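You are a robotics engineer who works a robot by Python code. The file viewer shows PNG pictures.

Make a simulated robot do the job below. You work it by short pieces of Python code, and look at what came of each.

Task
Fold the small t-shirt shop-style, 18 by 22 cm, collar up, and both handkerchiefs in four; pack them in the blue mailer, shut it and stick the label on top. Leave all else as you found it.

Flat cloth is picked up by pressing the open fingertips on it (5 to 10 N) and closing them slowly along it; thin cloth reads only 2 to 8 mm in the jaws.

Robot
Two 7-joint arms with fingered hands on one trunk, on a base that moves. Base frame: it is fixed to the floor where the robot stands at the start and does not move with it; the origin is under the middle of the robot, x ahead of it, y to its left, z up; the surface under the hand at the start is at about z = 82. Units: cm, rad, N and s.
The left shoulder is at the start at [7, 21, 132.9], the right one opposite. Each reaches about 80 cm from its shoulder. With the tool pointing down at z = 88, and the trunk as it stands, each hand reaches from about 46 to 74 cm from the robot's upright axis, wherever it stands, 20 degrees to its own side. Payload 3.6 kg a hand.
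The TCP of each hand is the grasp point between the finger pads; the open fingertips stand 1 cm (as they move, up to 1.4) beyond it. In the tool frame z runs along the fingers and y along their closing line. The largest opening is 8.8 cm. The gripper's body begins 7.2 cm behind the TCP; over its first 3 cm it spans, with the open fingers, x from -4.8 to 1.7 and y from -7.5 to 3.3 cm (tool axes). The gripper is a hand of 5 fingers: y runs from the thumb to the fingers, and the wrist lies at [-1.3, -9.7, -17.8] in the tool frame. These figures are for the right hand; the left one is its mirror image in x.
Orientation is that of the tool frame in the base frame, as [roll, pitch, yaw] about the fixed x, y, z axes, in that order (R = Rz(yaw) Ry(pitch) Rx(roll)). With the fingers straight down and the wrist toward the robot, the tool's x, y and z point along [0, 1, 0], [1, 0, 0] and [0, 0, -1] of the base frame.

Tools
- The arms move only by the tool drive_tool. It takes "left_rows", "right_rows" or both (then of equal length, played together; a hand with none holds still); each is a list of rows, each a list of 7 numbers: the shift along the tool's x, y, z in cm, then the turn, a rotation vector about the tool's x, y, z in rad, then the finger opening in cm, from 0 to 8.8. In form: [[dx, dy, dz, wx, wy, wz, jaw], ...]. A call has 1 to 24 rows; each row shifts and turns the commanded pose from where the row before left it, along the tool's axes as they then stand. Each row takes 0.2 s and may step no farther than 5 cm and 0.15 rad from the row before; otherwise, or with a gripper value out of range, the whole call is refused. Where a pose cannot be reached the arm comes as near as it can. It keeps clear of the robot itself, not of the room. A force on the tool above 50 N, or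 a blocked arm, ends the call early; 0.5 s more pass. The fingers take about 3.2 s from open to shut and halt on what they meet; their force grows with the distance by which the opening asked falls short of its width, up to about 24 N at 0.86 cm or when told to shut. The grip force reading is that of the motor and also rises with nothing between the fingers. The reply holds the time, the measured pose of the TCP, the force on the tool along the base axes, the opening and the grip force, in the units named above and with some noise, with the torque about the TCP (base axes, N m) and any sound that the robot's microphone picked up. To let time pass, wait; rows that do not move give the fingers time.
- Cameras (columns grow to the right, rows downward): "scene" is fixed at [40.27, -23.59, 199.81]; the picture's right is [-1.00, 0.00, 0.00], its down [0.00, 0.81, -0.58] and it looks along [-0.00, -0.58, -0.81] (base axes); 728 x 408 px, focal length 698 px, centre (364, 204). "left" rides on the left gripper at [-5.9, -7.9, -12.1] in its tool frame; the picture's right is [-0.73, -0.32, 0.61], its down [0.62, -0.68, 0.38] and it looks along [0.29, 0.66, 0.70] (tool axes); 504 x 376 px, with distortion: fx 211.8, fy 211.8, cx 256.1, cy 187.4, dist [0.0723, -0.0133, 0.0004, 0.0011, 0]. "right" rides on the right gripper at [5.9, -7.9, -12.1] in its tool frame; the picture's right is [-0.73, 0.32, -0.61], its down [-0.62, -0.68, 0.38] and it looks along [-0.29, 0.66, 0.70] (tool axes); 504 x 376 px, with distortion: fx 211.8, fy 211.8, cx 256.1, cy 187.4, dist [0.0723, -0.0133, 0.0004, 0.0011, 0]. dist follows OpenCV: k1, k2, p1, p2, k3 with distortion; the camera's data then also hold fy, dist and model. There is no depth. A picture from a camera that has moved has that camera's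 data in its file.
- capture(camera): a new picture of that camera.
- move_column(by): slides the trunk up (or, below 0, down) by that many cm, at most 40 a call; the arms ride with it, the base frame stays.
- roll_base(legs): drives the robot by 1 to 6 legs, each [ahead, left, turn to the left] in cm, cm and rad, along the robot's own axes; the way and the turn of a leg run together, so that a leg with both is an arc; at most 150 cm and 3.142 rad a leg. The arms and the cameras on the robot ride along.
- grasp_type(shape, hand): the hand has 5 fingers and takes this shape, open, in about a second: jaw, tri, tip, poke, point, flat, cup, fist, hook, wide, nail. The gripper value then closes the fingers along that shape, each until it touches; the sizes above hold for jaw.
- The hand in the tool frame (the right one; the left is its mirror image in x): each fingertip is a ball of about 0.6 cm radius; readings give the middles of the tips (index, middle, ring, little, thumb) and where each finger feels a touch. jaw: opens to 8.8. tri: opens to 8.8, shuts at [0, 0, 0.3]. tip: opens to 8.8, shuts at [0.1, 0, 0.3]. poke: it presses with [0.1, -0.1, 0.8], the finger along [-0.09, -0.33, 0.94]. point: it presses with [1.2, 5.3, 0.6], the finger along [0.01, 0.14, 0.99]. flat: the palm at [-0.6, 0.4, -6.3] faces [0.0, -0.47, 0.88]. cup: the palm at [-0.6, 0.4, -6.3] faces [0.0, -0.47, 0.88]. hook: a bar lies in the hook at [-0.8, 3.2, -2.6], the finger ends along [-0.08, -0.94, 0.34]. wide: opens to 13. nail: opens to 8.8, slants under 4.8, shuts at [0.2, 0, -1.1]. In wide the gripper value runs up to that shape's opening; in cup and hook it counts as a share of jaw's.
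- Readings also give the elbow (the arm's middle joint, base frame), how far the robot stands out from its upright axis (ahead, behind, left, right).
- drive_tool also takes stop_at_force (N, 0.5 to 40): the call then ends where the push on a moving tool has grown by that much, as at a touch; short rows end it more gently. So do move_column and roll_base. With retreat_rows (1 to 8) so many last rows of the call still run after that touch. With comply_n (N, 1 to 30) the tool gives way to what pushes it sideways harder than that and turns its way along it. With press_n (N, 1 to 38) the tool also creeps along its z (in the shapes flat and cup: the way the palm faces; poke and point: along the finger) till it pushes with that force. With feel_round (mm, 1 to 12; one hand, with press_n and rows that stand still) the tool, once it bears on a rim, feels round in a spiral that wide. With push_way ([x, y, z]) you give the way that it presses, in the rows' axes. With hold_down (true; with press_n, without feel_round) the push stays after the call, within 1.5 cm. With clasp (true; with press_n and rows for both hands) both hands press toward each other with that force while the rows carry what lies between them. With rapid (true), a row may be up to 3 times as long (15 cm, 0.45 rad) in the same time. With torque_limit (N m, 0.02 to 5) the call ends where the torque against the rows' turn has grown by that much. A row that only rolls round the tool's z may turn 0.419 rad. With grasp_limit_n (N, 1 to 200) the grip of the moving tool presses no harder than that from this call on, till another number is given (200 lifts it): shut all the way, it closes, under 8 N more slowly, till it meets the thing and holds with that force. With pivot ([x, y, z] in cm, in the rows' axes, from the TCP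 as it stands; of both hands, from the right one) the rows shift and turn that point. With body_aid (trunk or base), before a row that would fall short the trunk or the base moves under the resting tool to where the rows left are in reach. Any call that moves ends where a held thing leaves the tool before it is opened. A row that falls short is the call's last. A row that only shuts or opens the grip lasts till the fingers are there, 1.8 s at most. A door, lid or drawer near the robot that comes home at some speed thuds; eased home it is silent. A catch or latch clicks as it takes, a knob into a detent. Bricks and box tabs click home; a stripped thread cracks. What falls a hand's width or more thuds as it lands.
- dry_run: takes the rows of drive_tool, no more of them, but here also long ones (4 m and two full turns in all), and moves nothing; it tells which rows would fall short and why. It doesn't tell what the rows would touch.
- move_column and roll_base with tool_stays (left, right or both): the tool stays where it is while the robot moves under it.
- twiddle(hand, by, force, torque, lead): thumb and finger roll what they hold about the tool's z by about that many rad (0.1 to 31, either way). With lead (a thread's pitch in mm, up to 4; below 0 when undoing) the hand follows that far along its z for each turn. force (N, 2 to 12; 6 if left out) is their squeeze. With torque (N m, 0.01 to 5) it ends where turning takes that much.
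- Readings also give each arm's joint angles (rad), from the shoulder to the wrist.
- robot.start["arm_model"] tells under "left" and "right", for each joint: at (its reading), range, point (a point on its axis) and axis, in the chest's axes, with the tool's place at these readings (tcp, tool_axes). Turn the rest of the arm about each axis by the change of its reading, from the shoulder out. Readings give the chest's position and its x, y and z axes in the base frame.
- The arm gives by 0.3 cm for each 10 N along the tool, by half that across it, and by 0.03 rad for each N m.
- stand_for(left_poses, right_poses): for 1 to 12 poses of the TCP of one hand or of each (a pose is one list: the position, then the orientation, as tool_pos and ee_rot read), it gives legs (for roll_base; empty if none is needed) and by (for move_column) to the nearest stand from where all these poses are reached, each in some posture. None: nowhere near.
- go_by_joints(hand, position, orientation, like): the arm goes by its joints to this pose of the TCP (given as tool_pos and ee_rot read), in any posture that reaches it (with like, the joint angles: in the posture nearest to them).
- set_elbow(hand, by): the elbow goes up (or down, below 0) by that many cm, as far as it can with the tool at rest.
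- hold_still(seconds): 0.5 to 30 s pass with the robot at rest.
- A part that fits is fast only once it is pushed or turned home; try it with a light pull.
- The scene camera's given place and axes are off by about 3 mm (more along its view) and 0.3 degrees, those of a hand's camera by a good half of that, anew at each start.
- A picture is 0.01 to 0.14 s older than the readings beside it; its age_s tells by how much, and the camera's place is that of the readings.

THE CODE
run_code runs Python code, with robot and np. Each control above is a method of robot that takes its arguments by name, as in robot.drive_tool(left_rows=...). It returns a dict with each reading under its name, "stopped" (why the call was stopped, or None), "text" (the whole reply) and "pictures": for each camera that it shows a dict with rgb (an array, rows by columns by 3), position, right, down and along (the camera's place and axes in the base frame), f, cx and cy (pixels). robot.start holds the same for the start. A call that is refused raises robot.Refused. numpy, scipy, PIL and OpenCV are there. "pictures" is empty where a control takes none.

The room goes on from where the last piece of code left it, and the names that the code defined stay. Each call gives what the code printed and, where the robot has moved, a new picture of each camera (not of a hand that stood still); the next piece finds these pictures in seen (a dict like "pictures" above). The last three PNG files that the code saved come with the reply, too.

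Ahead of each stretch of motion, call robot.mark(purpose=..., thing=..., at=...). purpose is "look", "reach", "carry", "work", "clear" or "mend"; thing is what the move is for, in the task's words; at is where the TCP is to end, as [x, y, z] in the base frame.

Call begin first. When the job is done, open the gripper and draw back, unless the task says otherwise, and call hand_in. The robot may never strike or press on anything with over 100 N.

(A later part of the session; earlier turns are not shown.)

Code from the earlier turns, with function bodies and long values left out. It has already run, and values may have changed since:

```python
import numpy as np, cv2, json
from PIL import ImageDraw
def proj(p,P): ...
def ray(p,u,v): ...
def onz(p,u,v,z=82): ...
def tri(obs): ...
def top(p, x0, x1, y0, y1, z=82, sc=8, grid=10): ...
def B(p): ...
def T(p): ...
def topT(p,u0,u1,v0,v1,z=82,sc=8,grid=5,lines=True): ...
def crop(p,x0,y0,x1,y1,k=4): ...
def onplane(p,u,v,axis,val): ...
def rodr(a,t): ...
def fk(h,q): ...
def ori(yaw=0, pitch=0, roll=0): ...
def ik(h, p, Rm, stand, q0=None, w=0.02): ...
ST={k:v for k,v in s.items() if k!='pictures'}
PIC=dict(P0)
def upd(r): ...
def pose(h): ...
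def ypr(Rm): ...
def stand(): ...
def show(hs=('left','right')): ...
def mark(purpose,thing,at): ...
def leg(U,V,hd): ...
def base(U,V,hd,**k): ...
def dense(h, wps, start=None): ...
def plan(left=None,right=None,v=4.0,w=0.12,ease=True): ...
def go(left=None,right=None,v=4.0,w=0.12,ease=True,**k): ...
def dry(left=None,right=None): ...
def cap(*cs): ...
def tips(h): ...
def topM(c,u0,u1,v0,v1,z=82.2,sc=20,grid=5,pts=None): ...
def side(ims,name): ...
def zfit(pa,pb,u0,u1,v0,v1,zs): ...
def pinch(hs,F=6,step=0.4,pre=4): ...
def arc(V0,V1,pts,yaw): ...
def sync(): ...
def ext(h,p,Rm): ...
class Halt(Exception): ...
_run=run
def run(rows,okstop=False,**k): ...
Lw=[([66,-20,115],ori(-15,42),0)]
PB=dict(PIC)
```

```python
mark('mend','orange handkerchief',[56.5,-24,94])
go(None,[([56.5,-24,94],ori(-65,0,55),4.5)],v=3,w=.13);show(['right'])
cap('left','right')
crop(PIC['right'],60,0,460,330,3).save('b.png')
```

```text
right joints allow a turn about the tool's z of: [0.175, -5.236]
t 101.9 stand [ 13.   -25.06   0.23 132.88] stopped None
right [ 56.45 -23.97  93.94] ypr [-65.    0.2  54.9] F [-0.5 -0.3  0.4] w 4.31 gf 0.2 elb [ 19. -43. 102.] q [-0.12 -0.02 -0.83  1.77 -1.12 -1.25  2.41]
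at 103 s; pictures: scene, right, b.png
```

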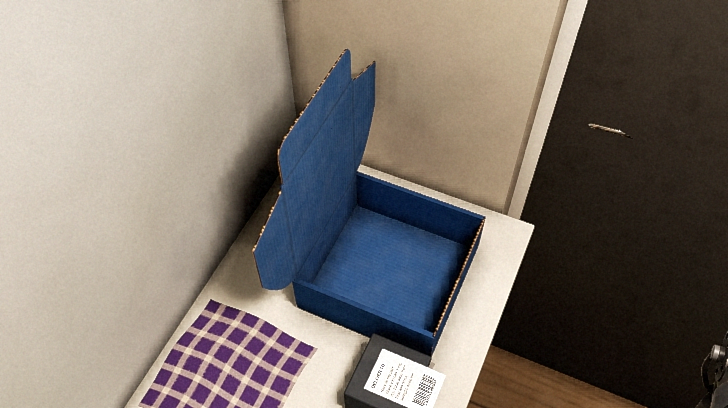

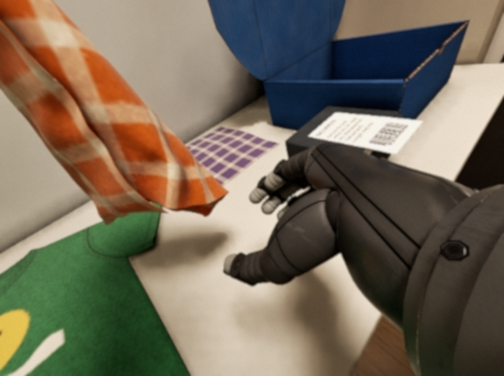

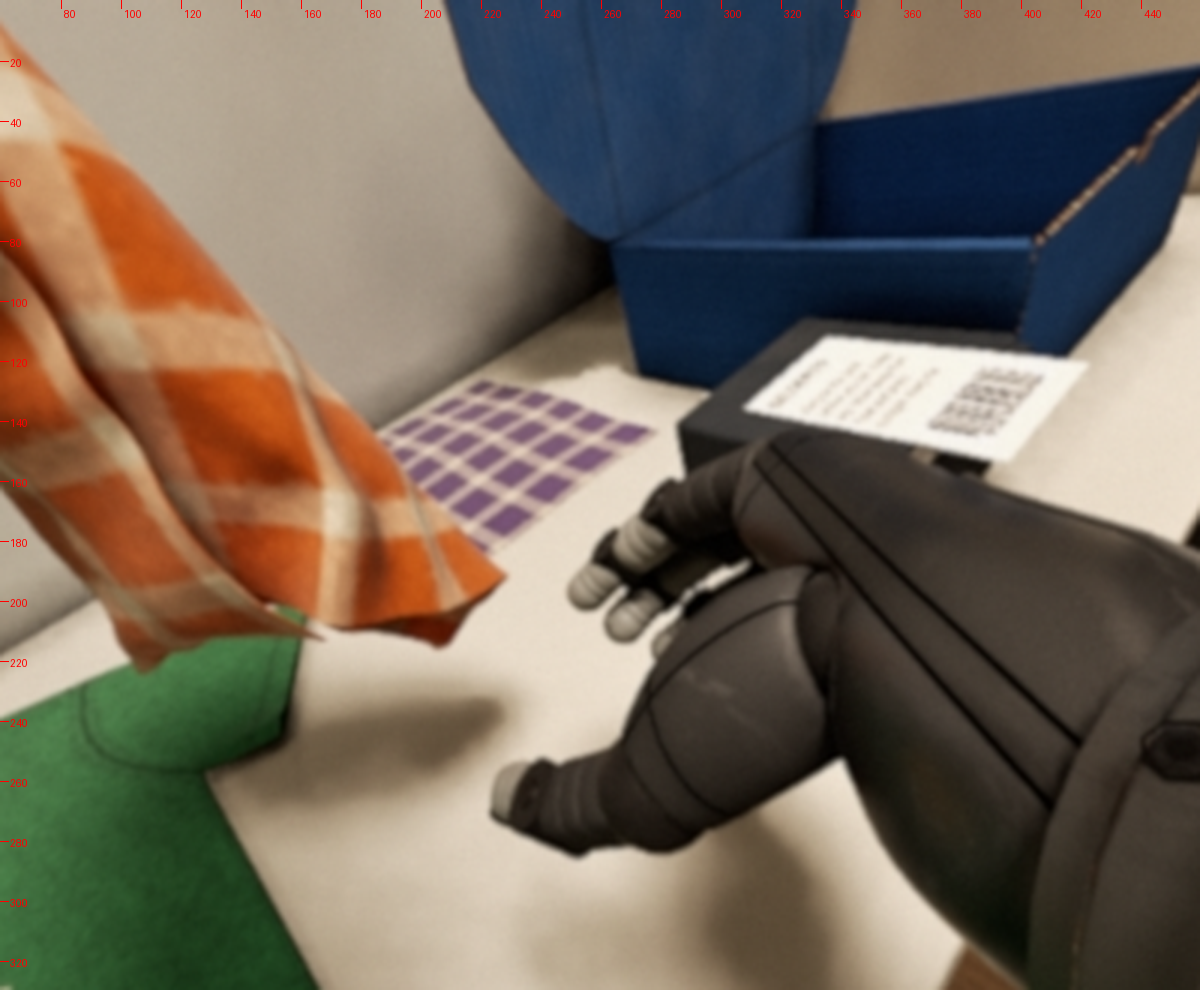

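```python
PC=dict(PIC)
def rayT(p,u,v):
    o,d=ray(p,u,v);return T(o),T(d)
def projT(p,X): return proj(p,B(X))
def triT(*obs):
    X,e=tri(obs);return T(X),e
print('tip',triT((PB['right'],243,183),(PC['right'],228,192)))
print('cam',T(PC['right']['position']))
pin=pose('left')[0]
for z in (95,94,93.5,93,92,91):
    X=T(onz(PC['right'],168,213,z));print(z,X,round(np.linalg.norm(X-pin),1),projT(PB['right'],X),projT(PB['left'],X))
# edge of the front flap: epipolar lines of its stripe crossings in the other views
def epi(pa,uv,pb,im,k,x0,y0,col):
    o,d=rayT(pa,*uv);dr=ImageDraw.Draw(im)
    for t in np.arange(8,28,1.):
        q=projT(pb,o+d*t)
        if np.isfinite(q).all():
            x=(q[0]-x0+.5)*k;y=(q[1]-y0+.5)*k;dr.ellipse([x-2,y-2,x+2,y+2],fill=col)
            if t%4==0: dr.text((x+3,y),f'{t:.0f}',fill=col)
a=crop(PB['right'],180,0,380,220,4);b=crop(PB['left'],260,200,504,376,4)
for uv,col in [((168,213),(255,0,255)),((134,192),(0,255,255)),((103,148),(255,255,0)),((107,223),(0,0,255)),((160,206),(255,0,0))]:
    epi(PC['right'],uv,PB['right'],a,4,180,0,col);epi(PC['right'],uv,PB['left'],b,4,260,200,col)
side([a,b],'a.png');crop(PC['right'],0,0,260,240,5).save('b.png')
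```

```text
tip (array([ 64.27, -26.92,  91.47]), [0.33, 0.33])
cam [ 47.22 -19.5  105.5 ]
95 [ 62.23 -20.75  95.  ] 20.3 [224.12 104.42] [516.7  503.61]
94 [ 63.66 -20.87  94.  ] 21.1 [230.4  117.16] [501.65 480.31]
93.5 [ 64.37 -20.93  93.5 ] 21.5 [233.17 122.78] [494.95 470.02]
93 [ 65.08 -20.99  93.  ] 22.0 [235.74 127.99] [488.75 460.56]
92 [ 66.51 -21.1   92.  ] 23.0 [240.34 137.3 ] [477.75 443.84]
91 [ 67.94 -21.22  91.  ] 24.1 [244.35 145.42] [468.33 429.6 ]
at 103 s; pictures: a.png, b.png
```

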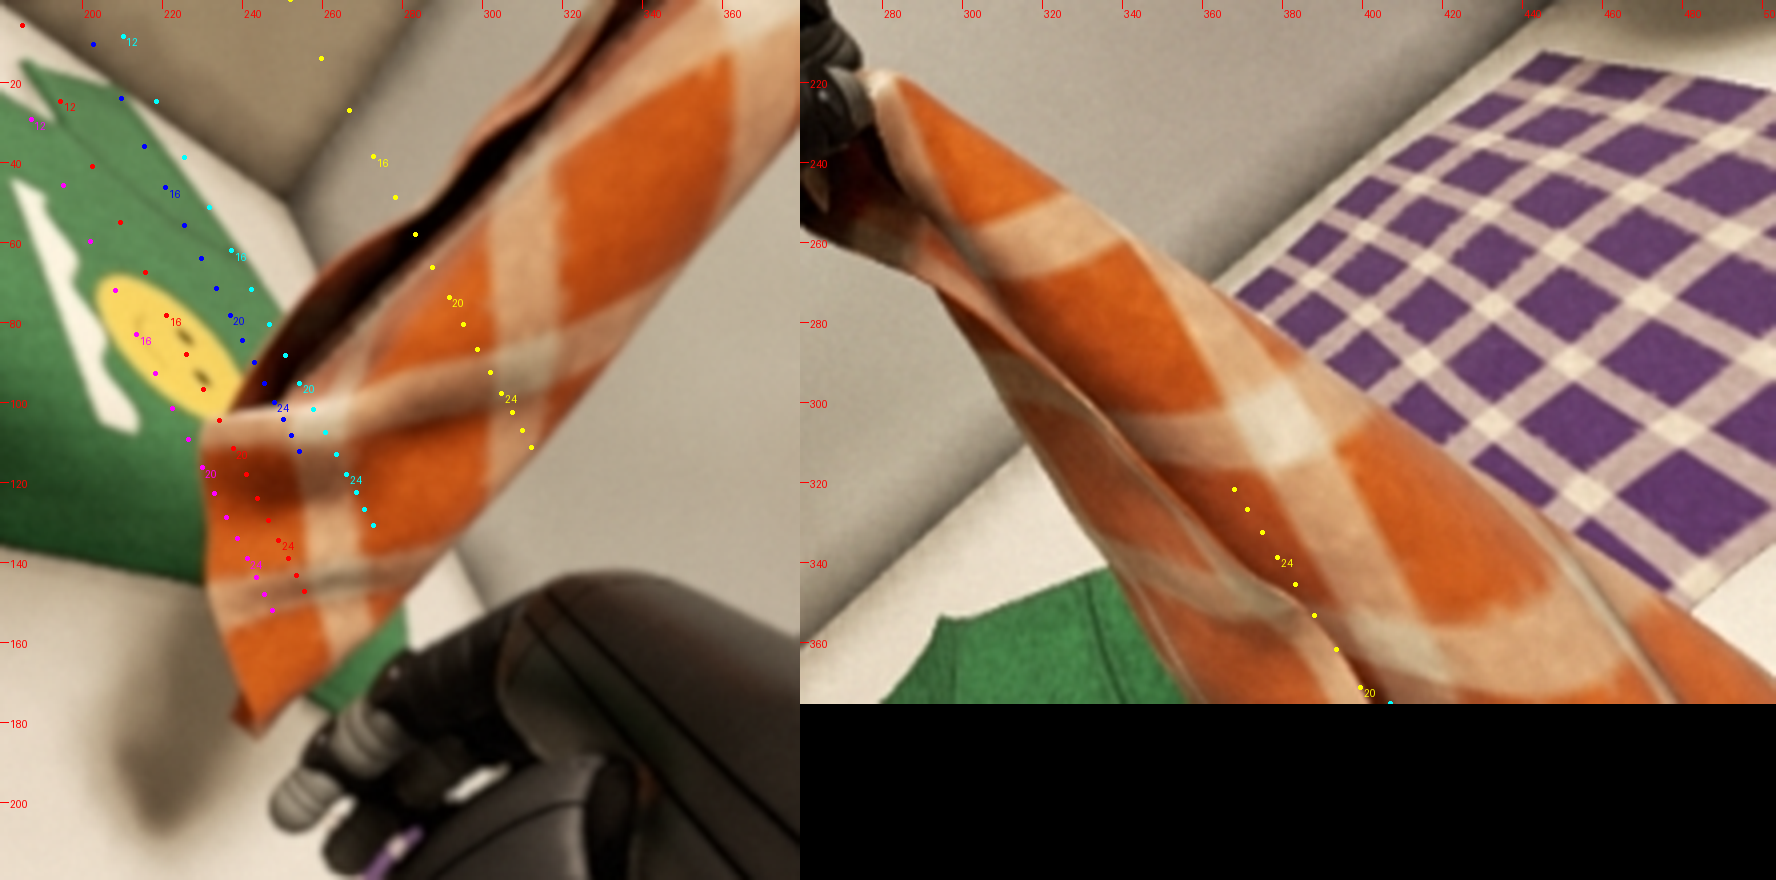

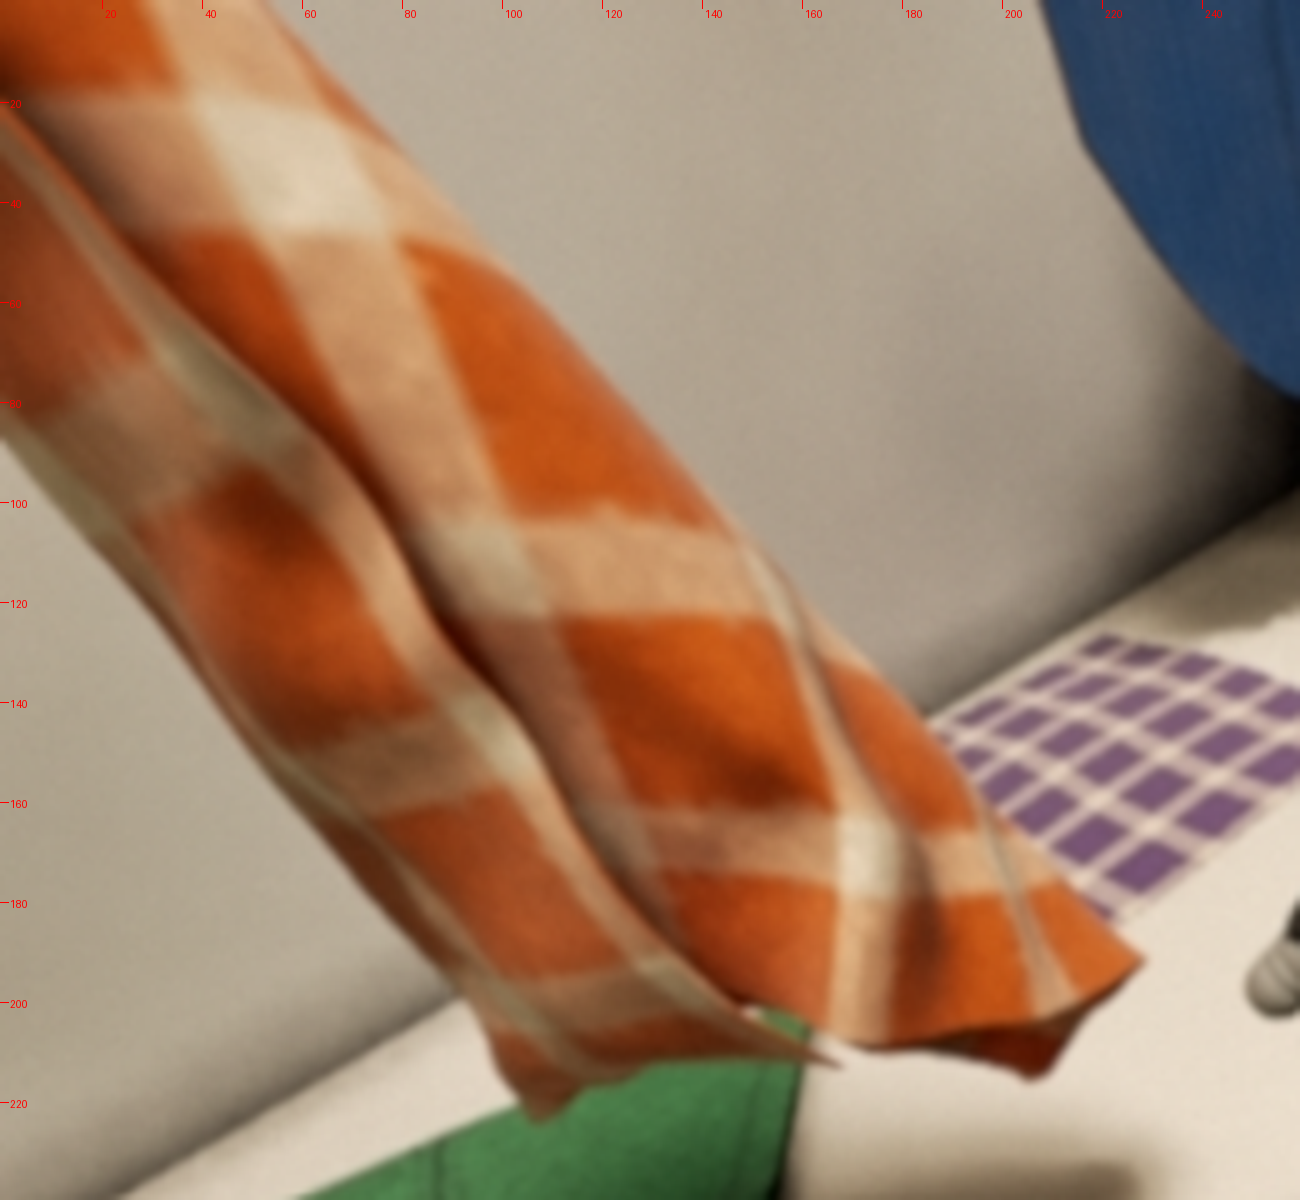

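```python
for c,b in [((172,171),(258,103)),((172,171),(262,145)),((96,115),(310,86)),((96,115),(258,103)),((207,214),(236,179)),((152,122),(308,88))]:
    print(c,b,triT((PC['right'],*c),(PB['right'],*b)))
for uv,t in [((134,192),19),((103,148),18),((168,213),20.3)]:
    o,d=rayT(PC['right'],*uv);print(o+d*t)
og=ori(-72,18,60);print(og)
Pg=np.array([64.3,-19.7,94.5])
go(None,[(Pg-og[:,2]*3.5,og,2.6)],v=2);show(['right'])
cap('left','right');PD=dict(PIC)
crop(PIC['right'],80,40,340,300,5).save('b.png')
```

```text
(172, 171) (258, 103) (array([ 62.92, -22.87,  97.6 ]), [0.13, 0.13])
(172, 171) (262, 145) (array([ 66.65, -23.83,  94.84]), [0.61, 0.61])
(96, 115) (310, 86) (array([ 68.03, -21.63, 101.24]), [0.67, 0.67])
(96, 115) (258, 103) (array([ 63.43, -22.05, 100.19]), [2.64, 2.64])
(207, 214) (236, 179) (array([ 67.04, -24.48,  88.35]), [0.2, 0.2])
(152, 122) (308, 88) (array([ 64.66, -23.98, 100.92]), [0.2, 0.2])
[ 64.22 -19.95  97.02]
[ 64.54 -20.31 100.66]
[ 63.81 -20.88  93.89]
[[ 0.39  0.29  0.87]
 [ 0.41 -0.9   0.12]
 [ 0.82  0.31 -0.48]]
right hand out of reach, approached as far as the arm can: row 4 (row 4: the arm would meet the robot's body; short by 1.0 cm and 0.052 rad)|right joints allow a turn about the tool's z of: [0.0, -4.189]
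t 107.1 stand [ 13.   -25.06   0.23 132.89] stopped None
right [ 59.98 -21.18  95.57] ypr [-69.8  13.3  58.1] F [-0.9  0.3  0.2] w 2.84 gf 0.1 elb [ 24. -40. 103.] q [ 0.07 -0.13 -0.94  1.48 -1.3  -1.41  2.51]
at 108 s; pictures: scene, right, b.png
```

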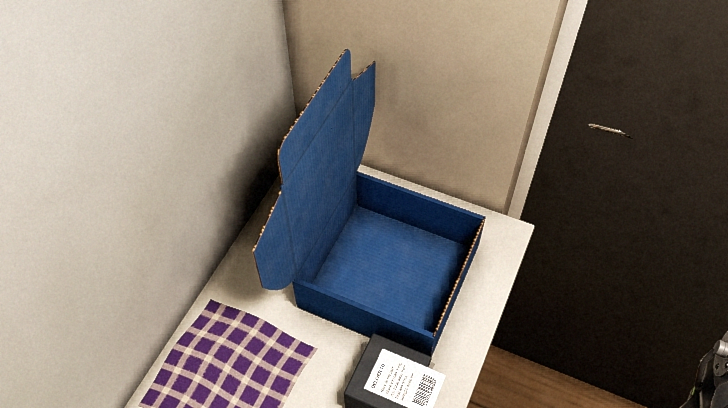

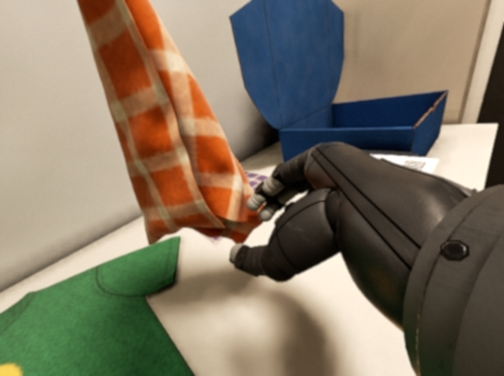

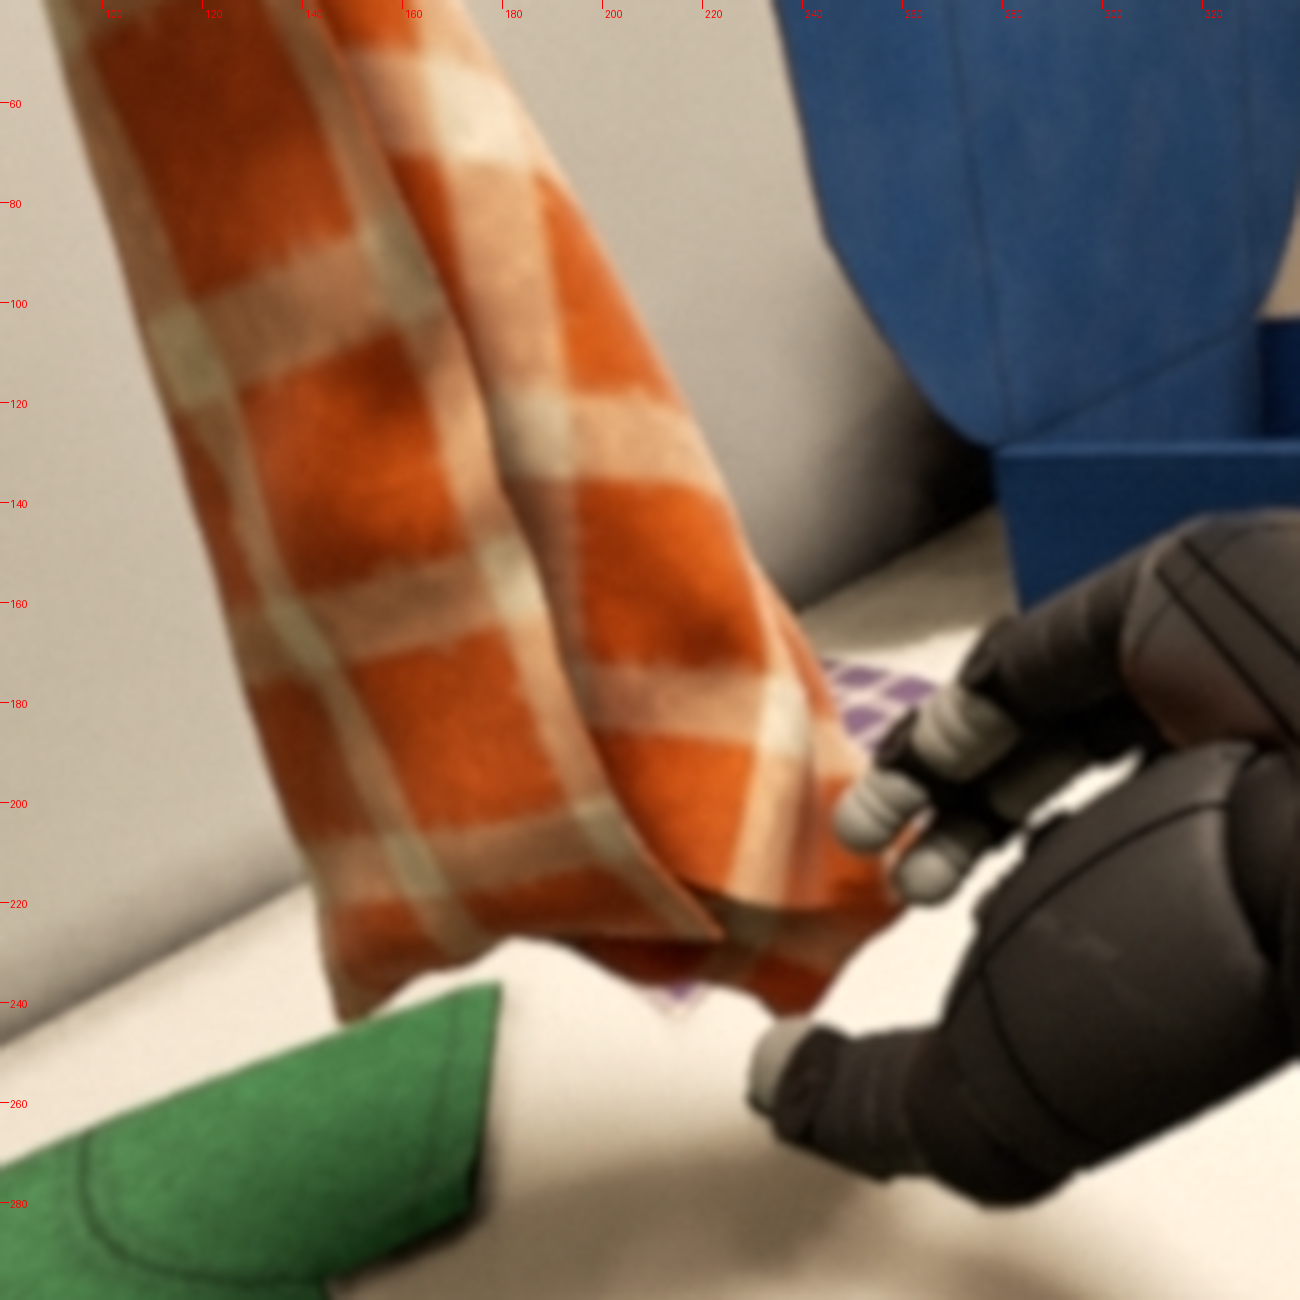

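```python
pR,RR=pose('right');print(RR)
for n,c,d in [('corner',(168,213),(224,227)),('edge2.7',(133,195),(199,205)),('edge6.5',(98,148),(182,156)),('in2.7',(101,203),(162,213)),('lobe x',(172,171),(236,183)),('lobe edge',(168,208),(231,220)),('lobe in',(128,166),(200,181)),('low',(207,214),(238,243))]:
    X,e=triT((PC['right'],*c),(PD['right'],*d));print(n,X,e,'tool',RR.T@(X-pR))
print(ST['right_fingertips'])
```

```text
[[ 0.43  0.34  0.84]
 [ 0.37 -0.91  0.18]
 [ 0.83  0.23 -0.51]]
corner [ 63.14 -20.82  94.39] [0.02, 0.02] tool [0.51 0.46 3.32]
edge2.7 [ 63.71 -19.76  97.12] [0.0, 0.0] tool [3.39 0.31 2.58]
edge6.5 [ 63.95 -20.06 100.96] [0.01, 0.01] tool [6.57 1.55 0.75]
in2.7 [ 66.19 -17.78  96.82] [0.08, 0.08] tool [ 4.93 -0.73  5.17]
lobe x [ 62.52 -22.8   97.67] [0.02, 0.02] tool [2.23 2.81 0.75]
lobe edge [ 61.9  -20.93  95.55] [0.04, 0.04] tool [0.89 0.41 1.66]
lobe in [ 64.22 -20.76  98.77] [0.17, 0.17] tool [4.62 1.78 1.98]
low [ 69.1  -25.05  86.34] [0.05, 0.05] tool [-5.13  4.47 11.7 ]
[[0.44, 1.9, 0.32], [-0.89, 1.97, 0.25], [-2.34, 2.07, -0.04], [-3.59, 2.17, -1.14], [0.02, -1.93, 0.24]]
at 108 s; pictures: none, as the robot has not moved
```

```python
mark('mend','orange handkerchief',[61,-24,106.5])
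og=ori(-55,0,50)
Lw=[([68,-25,113],ori(-15,40),0),([68,-26,108.5],ori(-15,35),0),([62,-24,106.3],ori(-15,32),0)]
Rw=[([55,-24,94],ori(-62,5,55),3),([53.5,-28,91],og,3),([53,-28.5,89.5],og,3)]
dry(Lw,Rw)
go(Lw,Rw,v=1.8);show()
cap('left','right');PE=dict(PIC)
crop(PIC['right'],20,0,340,300,4).save('b.png')
```

```text
every row is in reach
left fingertips at the last pose, as now bent (base frame): [[46.5, -49.0, 106.5], [46.7, -47.5, 106.3], [47.4, -46.3, 106.3], [48.0, -45.1, 107.3], [45.8, -48.2, 106.3]]
right fingertips at the last pose, as now bent (base frame): [[36.9, -50.1, 89.7], [36.0, -50.3, 88.6], [34.9, -50.6, 87.7], [33.3, -50.9, 87.4], [35.8, -46.1, 89.3]]
left joints allow a turn about the tool's z of: [5.411, -0.698]|right joints allow a turn about the tool's z of: [0.873, -5.585]
t 111.1 stand [ 13.   -25.06   0.23 132.84] stopped None
left [ 61.99 -24.06 106.34] ypr [-15.3  31.9   0.3] F [ 0.3 -1.1 -1.1] w 0.0 gf 23.9 elb [ 34.   7. 108.] q [ 0.47  0.46 -1.03  2.17 -0.29 -1.2   0.97]
right [ 53.07 -28.56  89.48] ypr [-55.    0.1  50.4] F [-1.2 -0.6  0.4] w 3.01 gf 0.1 elb [ 16. -51. 103.] q [-0.2   0.22 -0.82  1.87 -0.96 -1.1   2.37]
at 112 s; pictures: scene, right, left, b.png
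```

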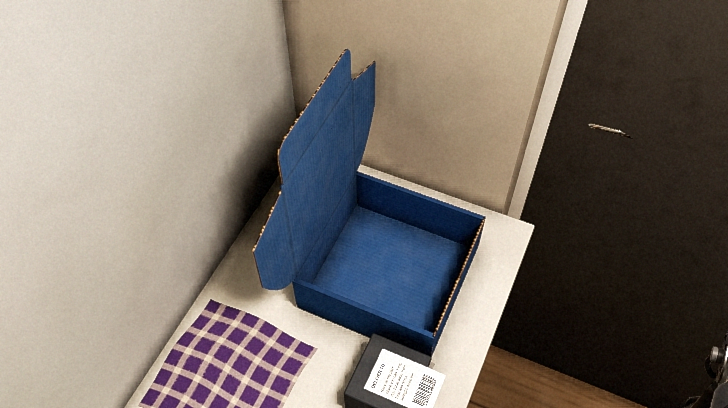

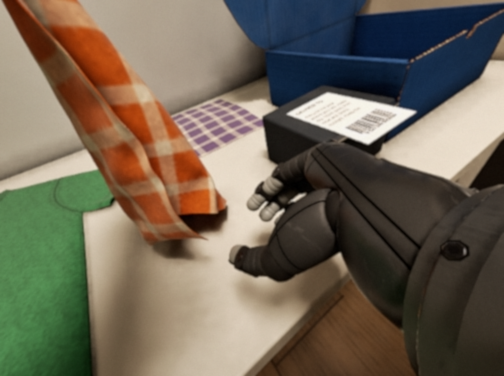

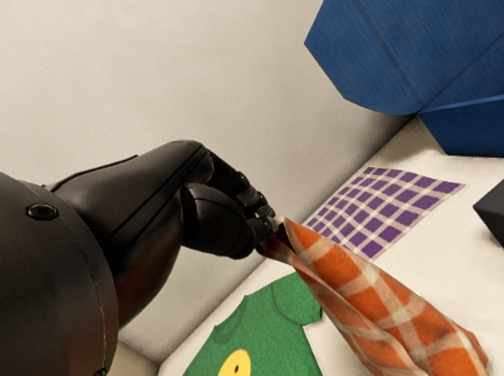

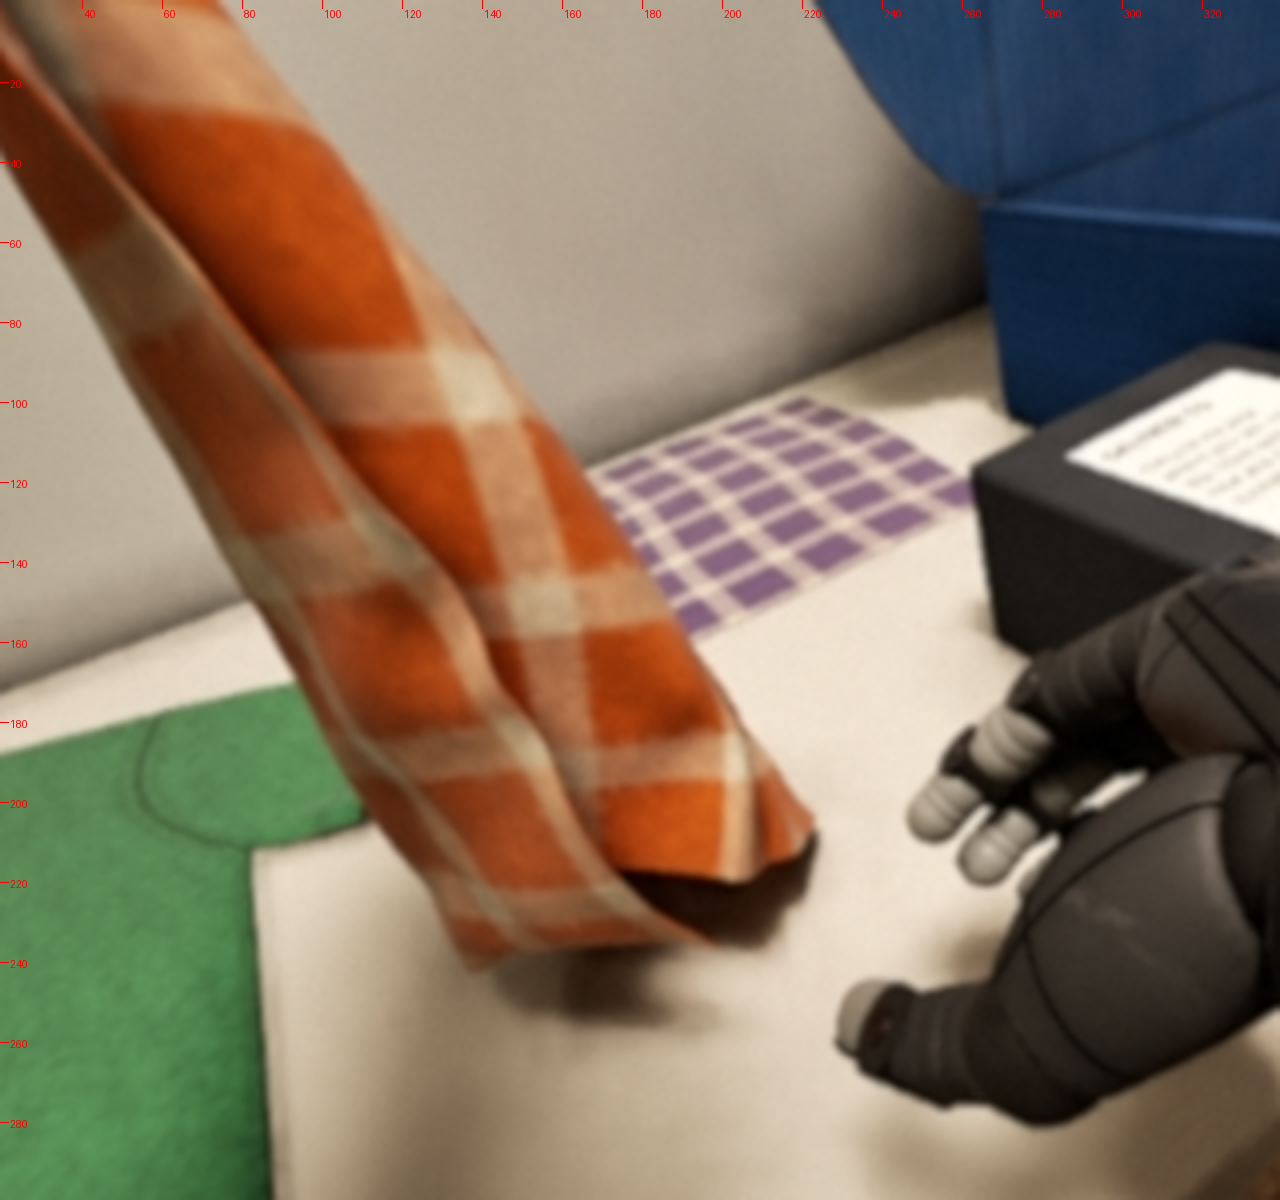

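```python
pin=pose('left')[0]
def onsphere(p,uv,c,r):
    o,d=rayT(p,*uv);b=d@(c-o);q=b*b-((c-o)@(c-o)-r*r);return o+d*(b+np.sqrt(q))
C=onsphere(PE['right'],(198,235.5),pin,20.88);print(C)
print(onsphere(PE['right'],(171,224),pin,np.linalg.norm(np.array([63.71,-19.76,97.12])-[66.04,-20.05,115.05])))
print(onsphere(PE['right'],(203,219),pin,np.linalg.norm(np.array([61.9,-20.93,95.55])-[66.04,-20.05,115.05])))
og=ori(-58,0,50)
Rw=[(C+[0.3,0.9,1.2]-og[:,2]*4.5,og,2.6)];print(Rw[0][0])
dry(None,Rw)
go(None,Rw,v=2);show(['right'])
cap('left','right');PF=dict(PIC)
crop(PIC['right'],80,40,340,300,5).save('b.png')
```

```text
[ 58.38 -25.34  85.82]
[ 58.62 -24.02  88.57]
[ 58.93 -26.49  86.77]
[ 55.75 -26.27  89.91]
every row is in reach
right fingertips at the last pose, as now bent (base frame): [[40.2, -49.3, 90.1], [39.3, -49.4, 89.0], [38.1, -49.6, 88.1], [36.6, -50.0, 87.8], [39.3, -45.2, 89.8]]
right joints allow a turn about the tool's z of: [0.698, -4.712]
t 113.9 stand [ 13.   -25.06   0.23 132.84] stopped None
right [ 55.66 -26.22  89.91] ypr [-57.7  -0.1  49.5] F [-0.9 -0.3  0. ] w 2.44 gf 0.0 elb [ 18. -47. 102.] q [-0.13  0.1  -0.81  1.78 -0.96 -1.15  2.33]
at 115 s; pictures: scene, right, b.png
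```

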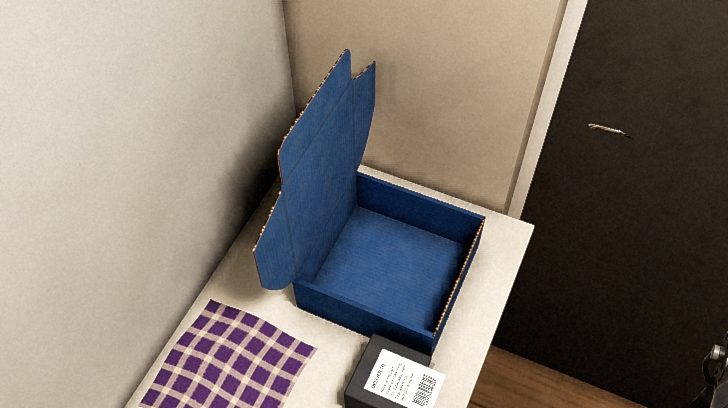

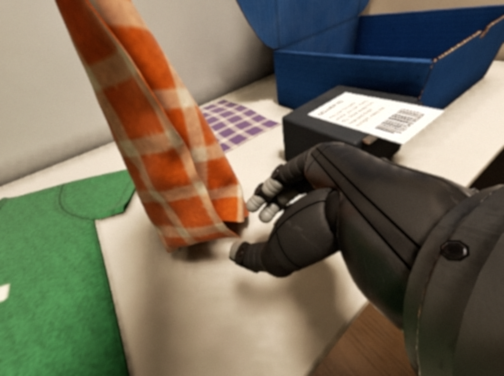

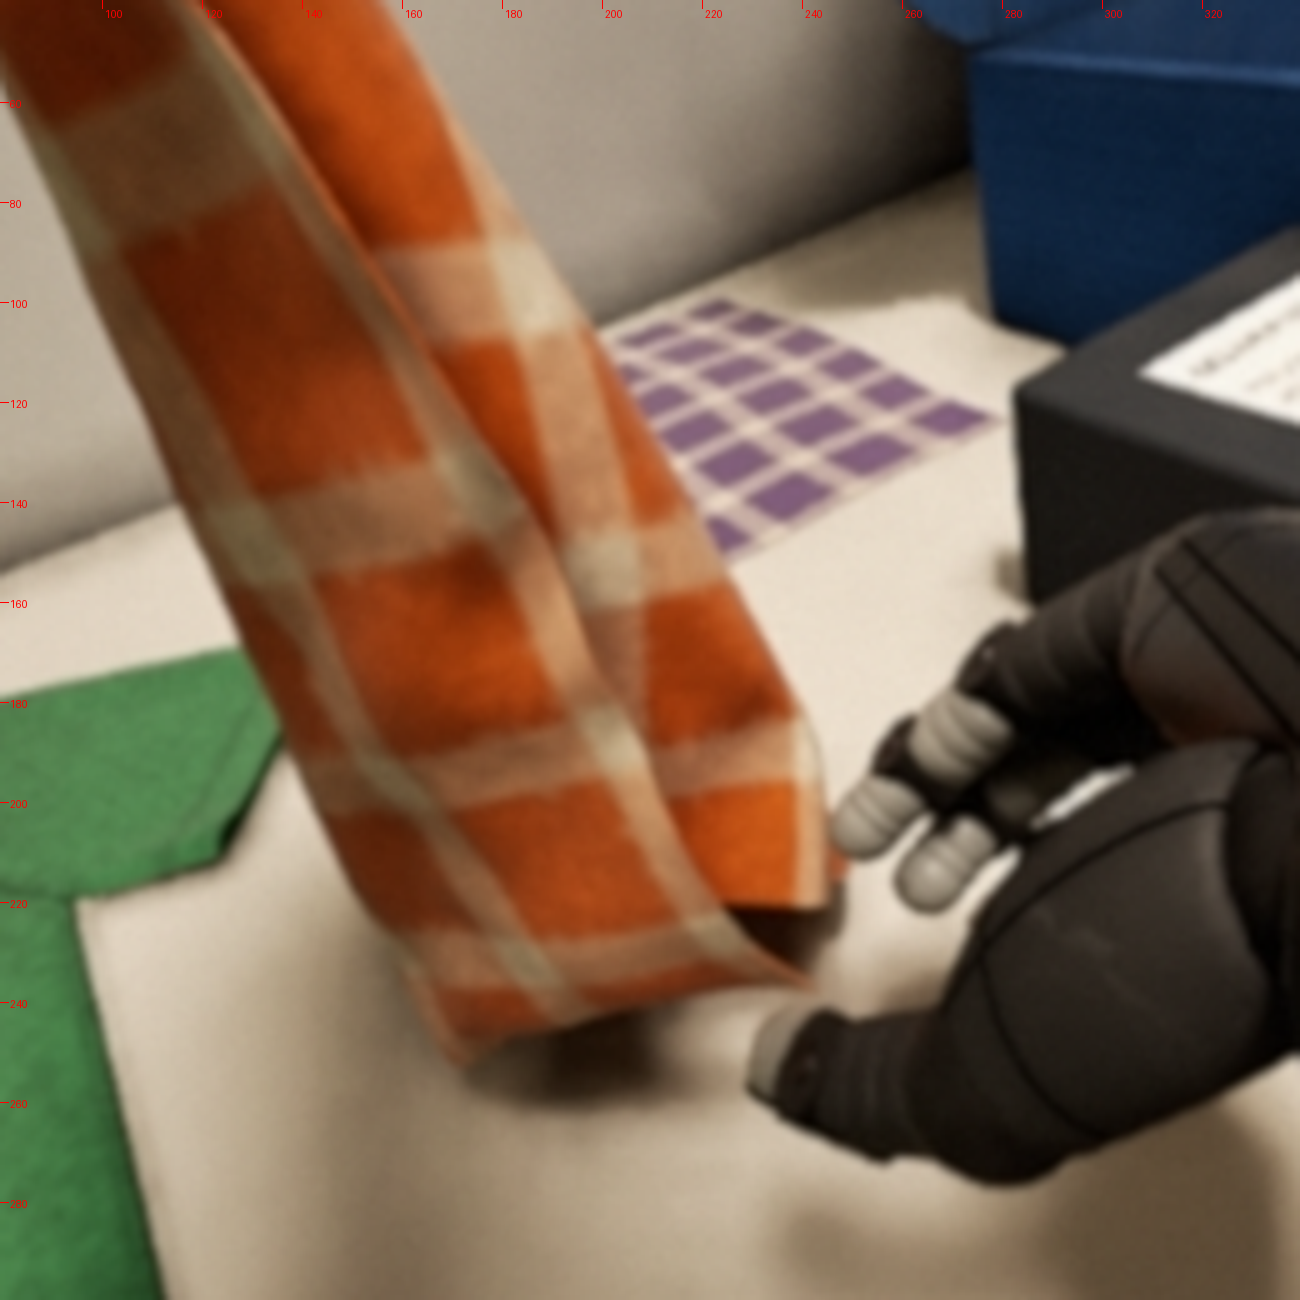

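```python
pR,RR=pose('right');print(RR)
for n,c,d in [('corner',(198,235.5),(242,237)),('edge2.7',(172,224),(222,226)),('edge6.5',(149,186),(202,187)),('in2.7',(142,227),(186,233)),('lobe x',(203,188),(241,189)),('lobe edge',(199.5,219),(239,221)),('lobe in',(164,189),(205,189))]:
    X,e=triT((PE['right'],*c),(PF['right'],*d));print(n,X,e,'tool',RR.T@(X-pR))
```

```text
[[ 0.55  0.53  0.64]
 [ 0.35 -0.85  0.41]
 [ 0.76 -0.   -0.65]]
corner [ 55.96 -25.43  88.69] [0.2, 0.2] tool [-0.49 -0.5   1.3 ]
edge2.7 [ 55.97 -24.4   91.09] [0.19, 0.19] tool [ 1.69 -1.37  0.17]
edge6.5 [ 56.98 -24.51  93.91] [0.18, 0.18] tool [ 4.36 -0.75 -1.05]
in2.7 [ 58.13 -22.44  90.3 ] [0.09, 0.09] tool [ 2.96 -1.88  2.87]
lobe x [ 58.75 -27.75  90.29] [0.15, 0.15] tool [1.46 2.94 1.11]
lobe edge [ 57.48 -26.2   88.6 ] [0.16, 0.16] tool [0.02 0.96 2.03]
lobe in [ 59.23 -25.14  91.77] [0.22, 0.22] tool [3.75 0.99 1.53]
at 115 s; pictures: none, as the robot has not moved
```

```python
pin0=np.array([66.04,-20.05,115.05])
for n,c,d,ref in [('corner',(198,235.5),(242,237),[63.14,-20.82,94.39]),('edge2.7',(172,224),(222,226),[63.71,-19.76,97.12]),('edge6.5',(149,186),(202,187),[63.95,-20.06,100.96]),('in2.7',(142,227),(186,233),[66.19,-17.78,96.82]),('lobe x',(203,188),(241,189),[62.52,-22.8,97.67]),('lobe edge',(199.5,219),(239,221),[61.9,-20.93,95.55]),('lobe in',(164,189),(205,189),[64.22,-20.76,98.77])]:
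    r_=np.linalg.norm(ref-pin0);XE=onsphere(PE['right'],c,pin,r_);X=onsphere(PF['right'],d,pin,r_);print(n,XE,X,'tool',RR.T@(X-pR))
print('shadow',T(onz(PE['right'],205,253,82.1)))
for z in (86,87,88,89): 
    X=T(onz(PF['right'],242,237,z));print(z,X,np.linalg.norm(X-pin).round(1),projT(PF['left'],X))
crop(PF['left'],330,260,504,376,6).save('b.png')
```

```text
corner [ 58.37 -25.34  85.82] [ 58.05 -26.24  85.96] tool [-1.7   1.3   4.09]
edge2.7 [ 58.53 -24.09  88.59] [ 58.19 -25.01  88.69] tool [0.88 0.33 2.91]
edge6.5 [ 59.23 -24.28  92.37] [ 59.11 -25.05  92.43] tool [4.21 0.85 1.06]
in2.7 [ 60.71 -21.86  88.15] [ 60.32 -22.52  88.11] tool [ 2.47 -0.63  5.67]
lobe x [ 60.34 -27.95  88.9 ] [ 60.21 -28.47  89.03] tool [1.06 4.33 2.58]
lobe edge [ 59.26 -26.23  86.69] [ 59.08 -26.85  86.8 ] tool [-0.7   2.37  3.97]
lobe in [ 61.61 -25.    89.97] [ 61.66 -25.78  90.04] tool [3.55 2.84 3.95]
shadow [ 59.09 -25.04  82.1 ]
86 [ 58.02 -26.23  86.  ] 20.8 [493.9  416.76]
87 [ 57.33 -25.99  87.  ] 20.0 [496.62 424.85]
88 [ 56.64 -25.75  88.  ] 19.2 [499.63 433.91]
89 [ 55.95 -25.5   89.  ] 18.4 [502.99 444.14]
at 115 s; pictures: b.png
```

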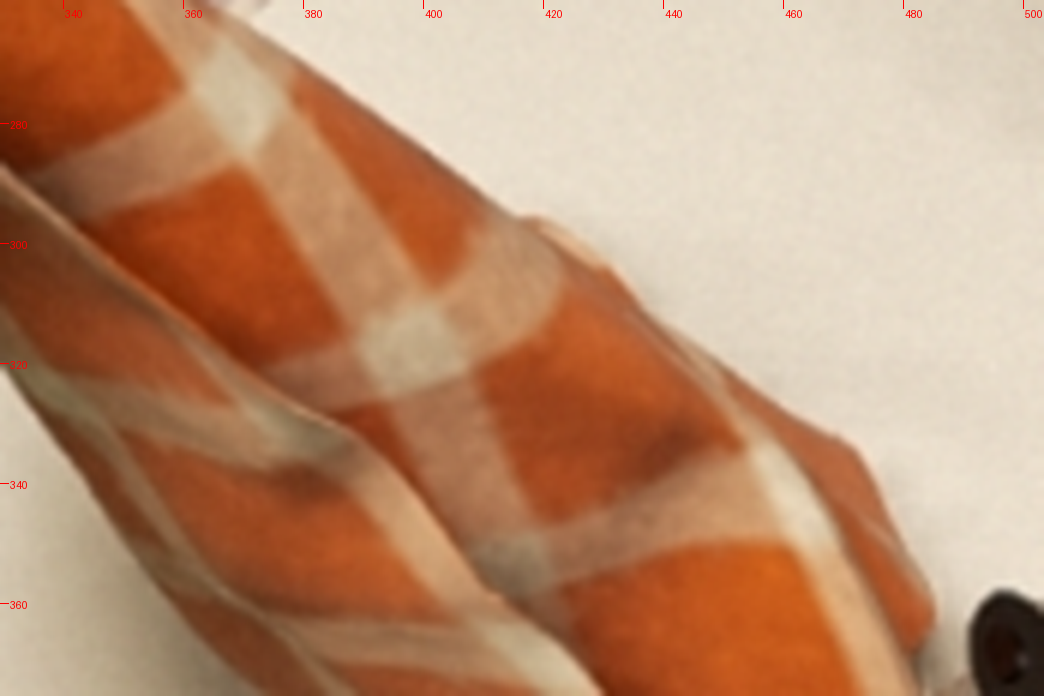

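```python
cap('right');side([crop(PF['right'],160,150,290,280,5),crop(PIC['right'],160,150,290,280,5)],'a.png')
go(None,[(pR+RR@np.array([0,-0.2,4.2]),RR,2.5)],v=1.0);show(['right'])
cap('left','right');PG=dict(PIC)
side([crop(PIC['right'],160,130,310,280,6),crop(PIC['left'],380,260,504,376,6)],'b.png')
```

```text
right joints allow a turn about the tool's z of: [0.524, -4.014]
t 116.9 stand [ 13.   -25.06   0.23 132.89] stopped None
right [ 58.29 -24.39  87.15] ypr [-57.7  -0.1  49.5] F [-1.7 -0.   1. ] w 2.4 gf 0.1 elb [ 21. -45. 102.] q [-0.04  0.04 -0.82  1.58 -0.98 -1.1   2.42]
at 117 s; pictures: scene, right, a.png, b.png
```

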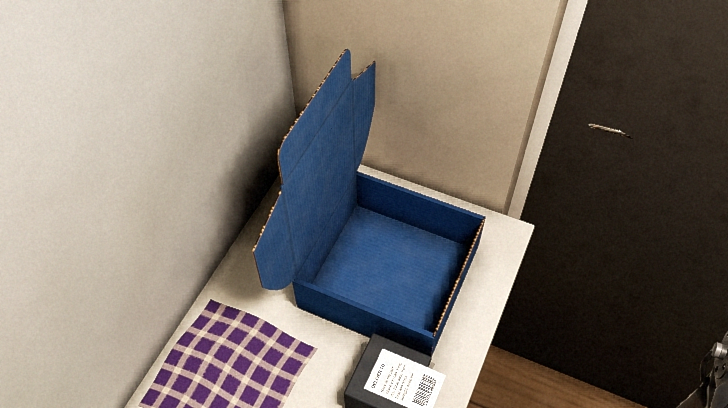

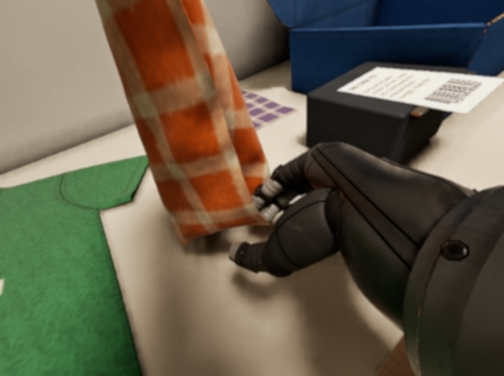

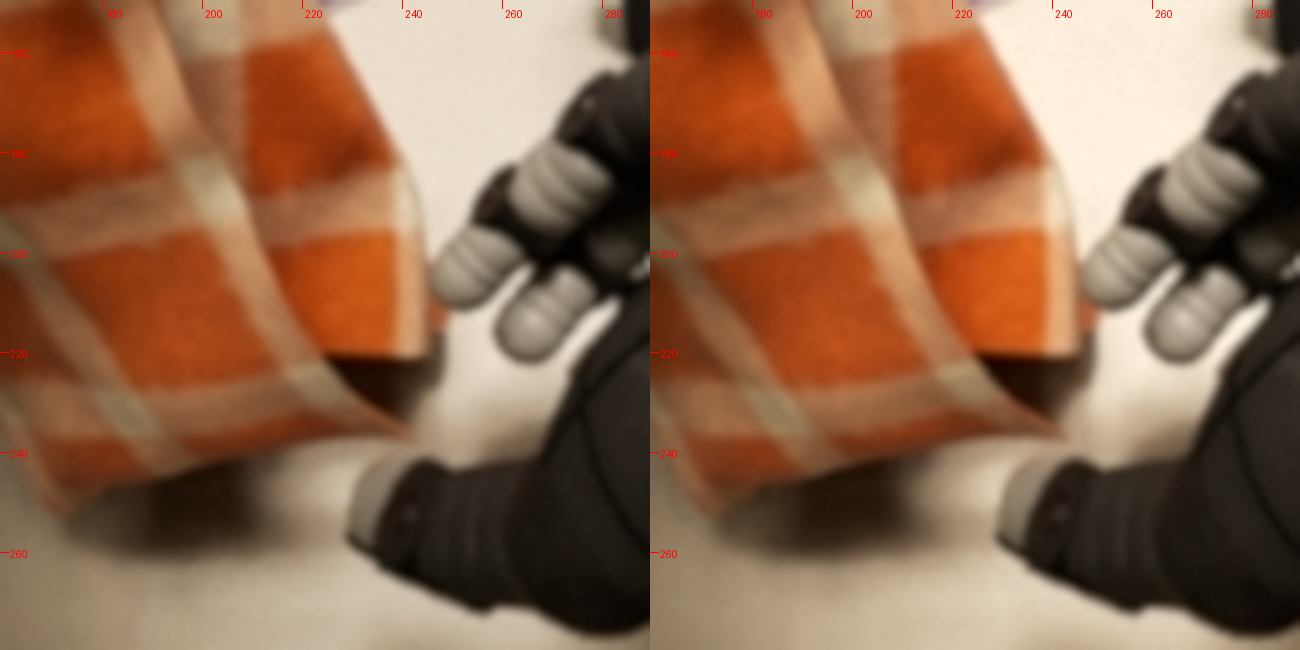

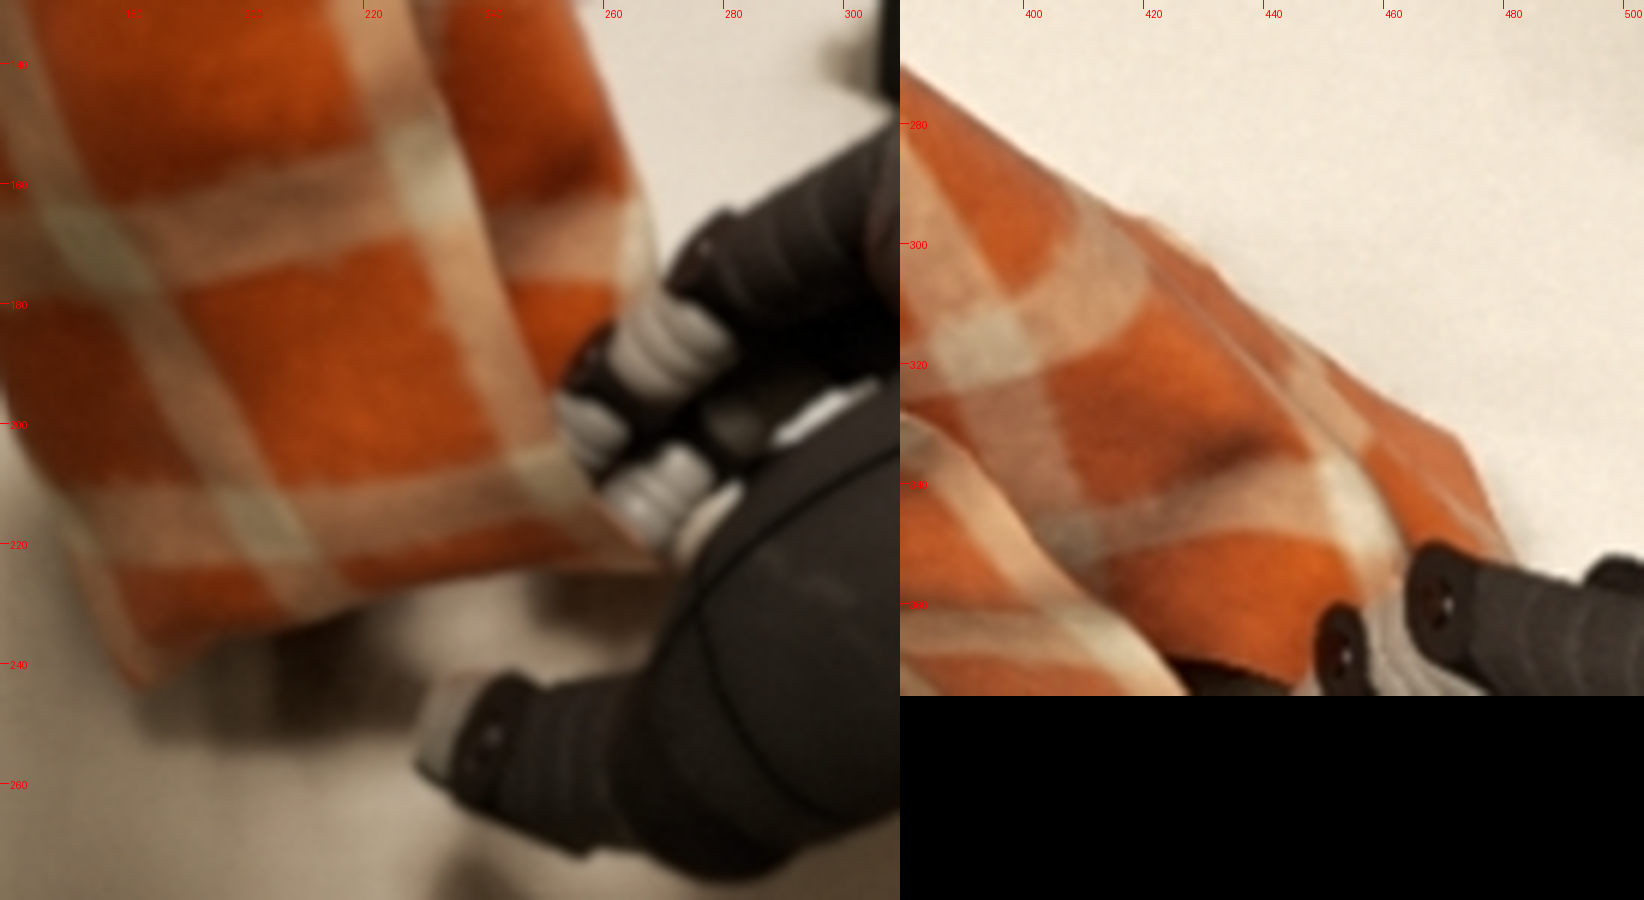

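```python
pR,RR=pose('right')
go(None,[(pR+RR@np.array([0,0,0.7]),RR,2.4)],v=1.0)
r=run({'right_rows':[[0,0,0,0,0,0,j] for j in (1.9,1.4,.9,.4,0,0,0)]},okstop=True);show(['right']);print(ST['right_fingertips'])
cap('left','right')
side([crop(PIC['right'],160,130,310,280,6),crop(PIC['left'],380,260,504,376,6)],'b.png')
```

```text
right joints allow a turn about the tool's z of: [0.524, -4.014]
right joints allow a turn about the tool's z of: [0.524, -4.014]
t 121.1 stand [ 13.   -25.06   0.23 132.89] stopped None
right [ 58.77 -24.05  86.72] ypr [-57.7  -0.1  49.5] F [-1.5 -0.4  0.9] w 0.0 gf 24.5 elb [ 22. -45. 102.] q [-0.02  0.02 -0.82  1.54 -0.98 -1.09  2.43]
[[0.7, 0.65, 0.33], [-0.72, -0.14, 0.07], [-2.4, -0.17, -0.08], [-3.66, -0.06, -0.99], [0.23, 0.08, -0.02]]
at 122 s; pictures: scene, right, b.png
```

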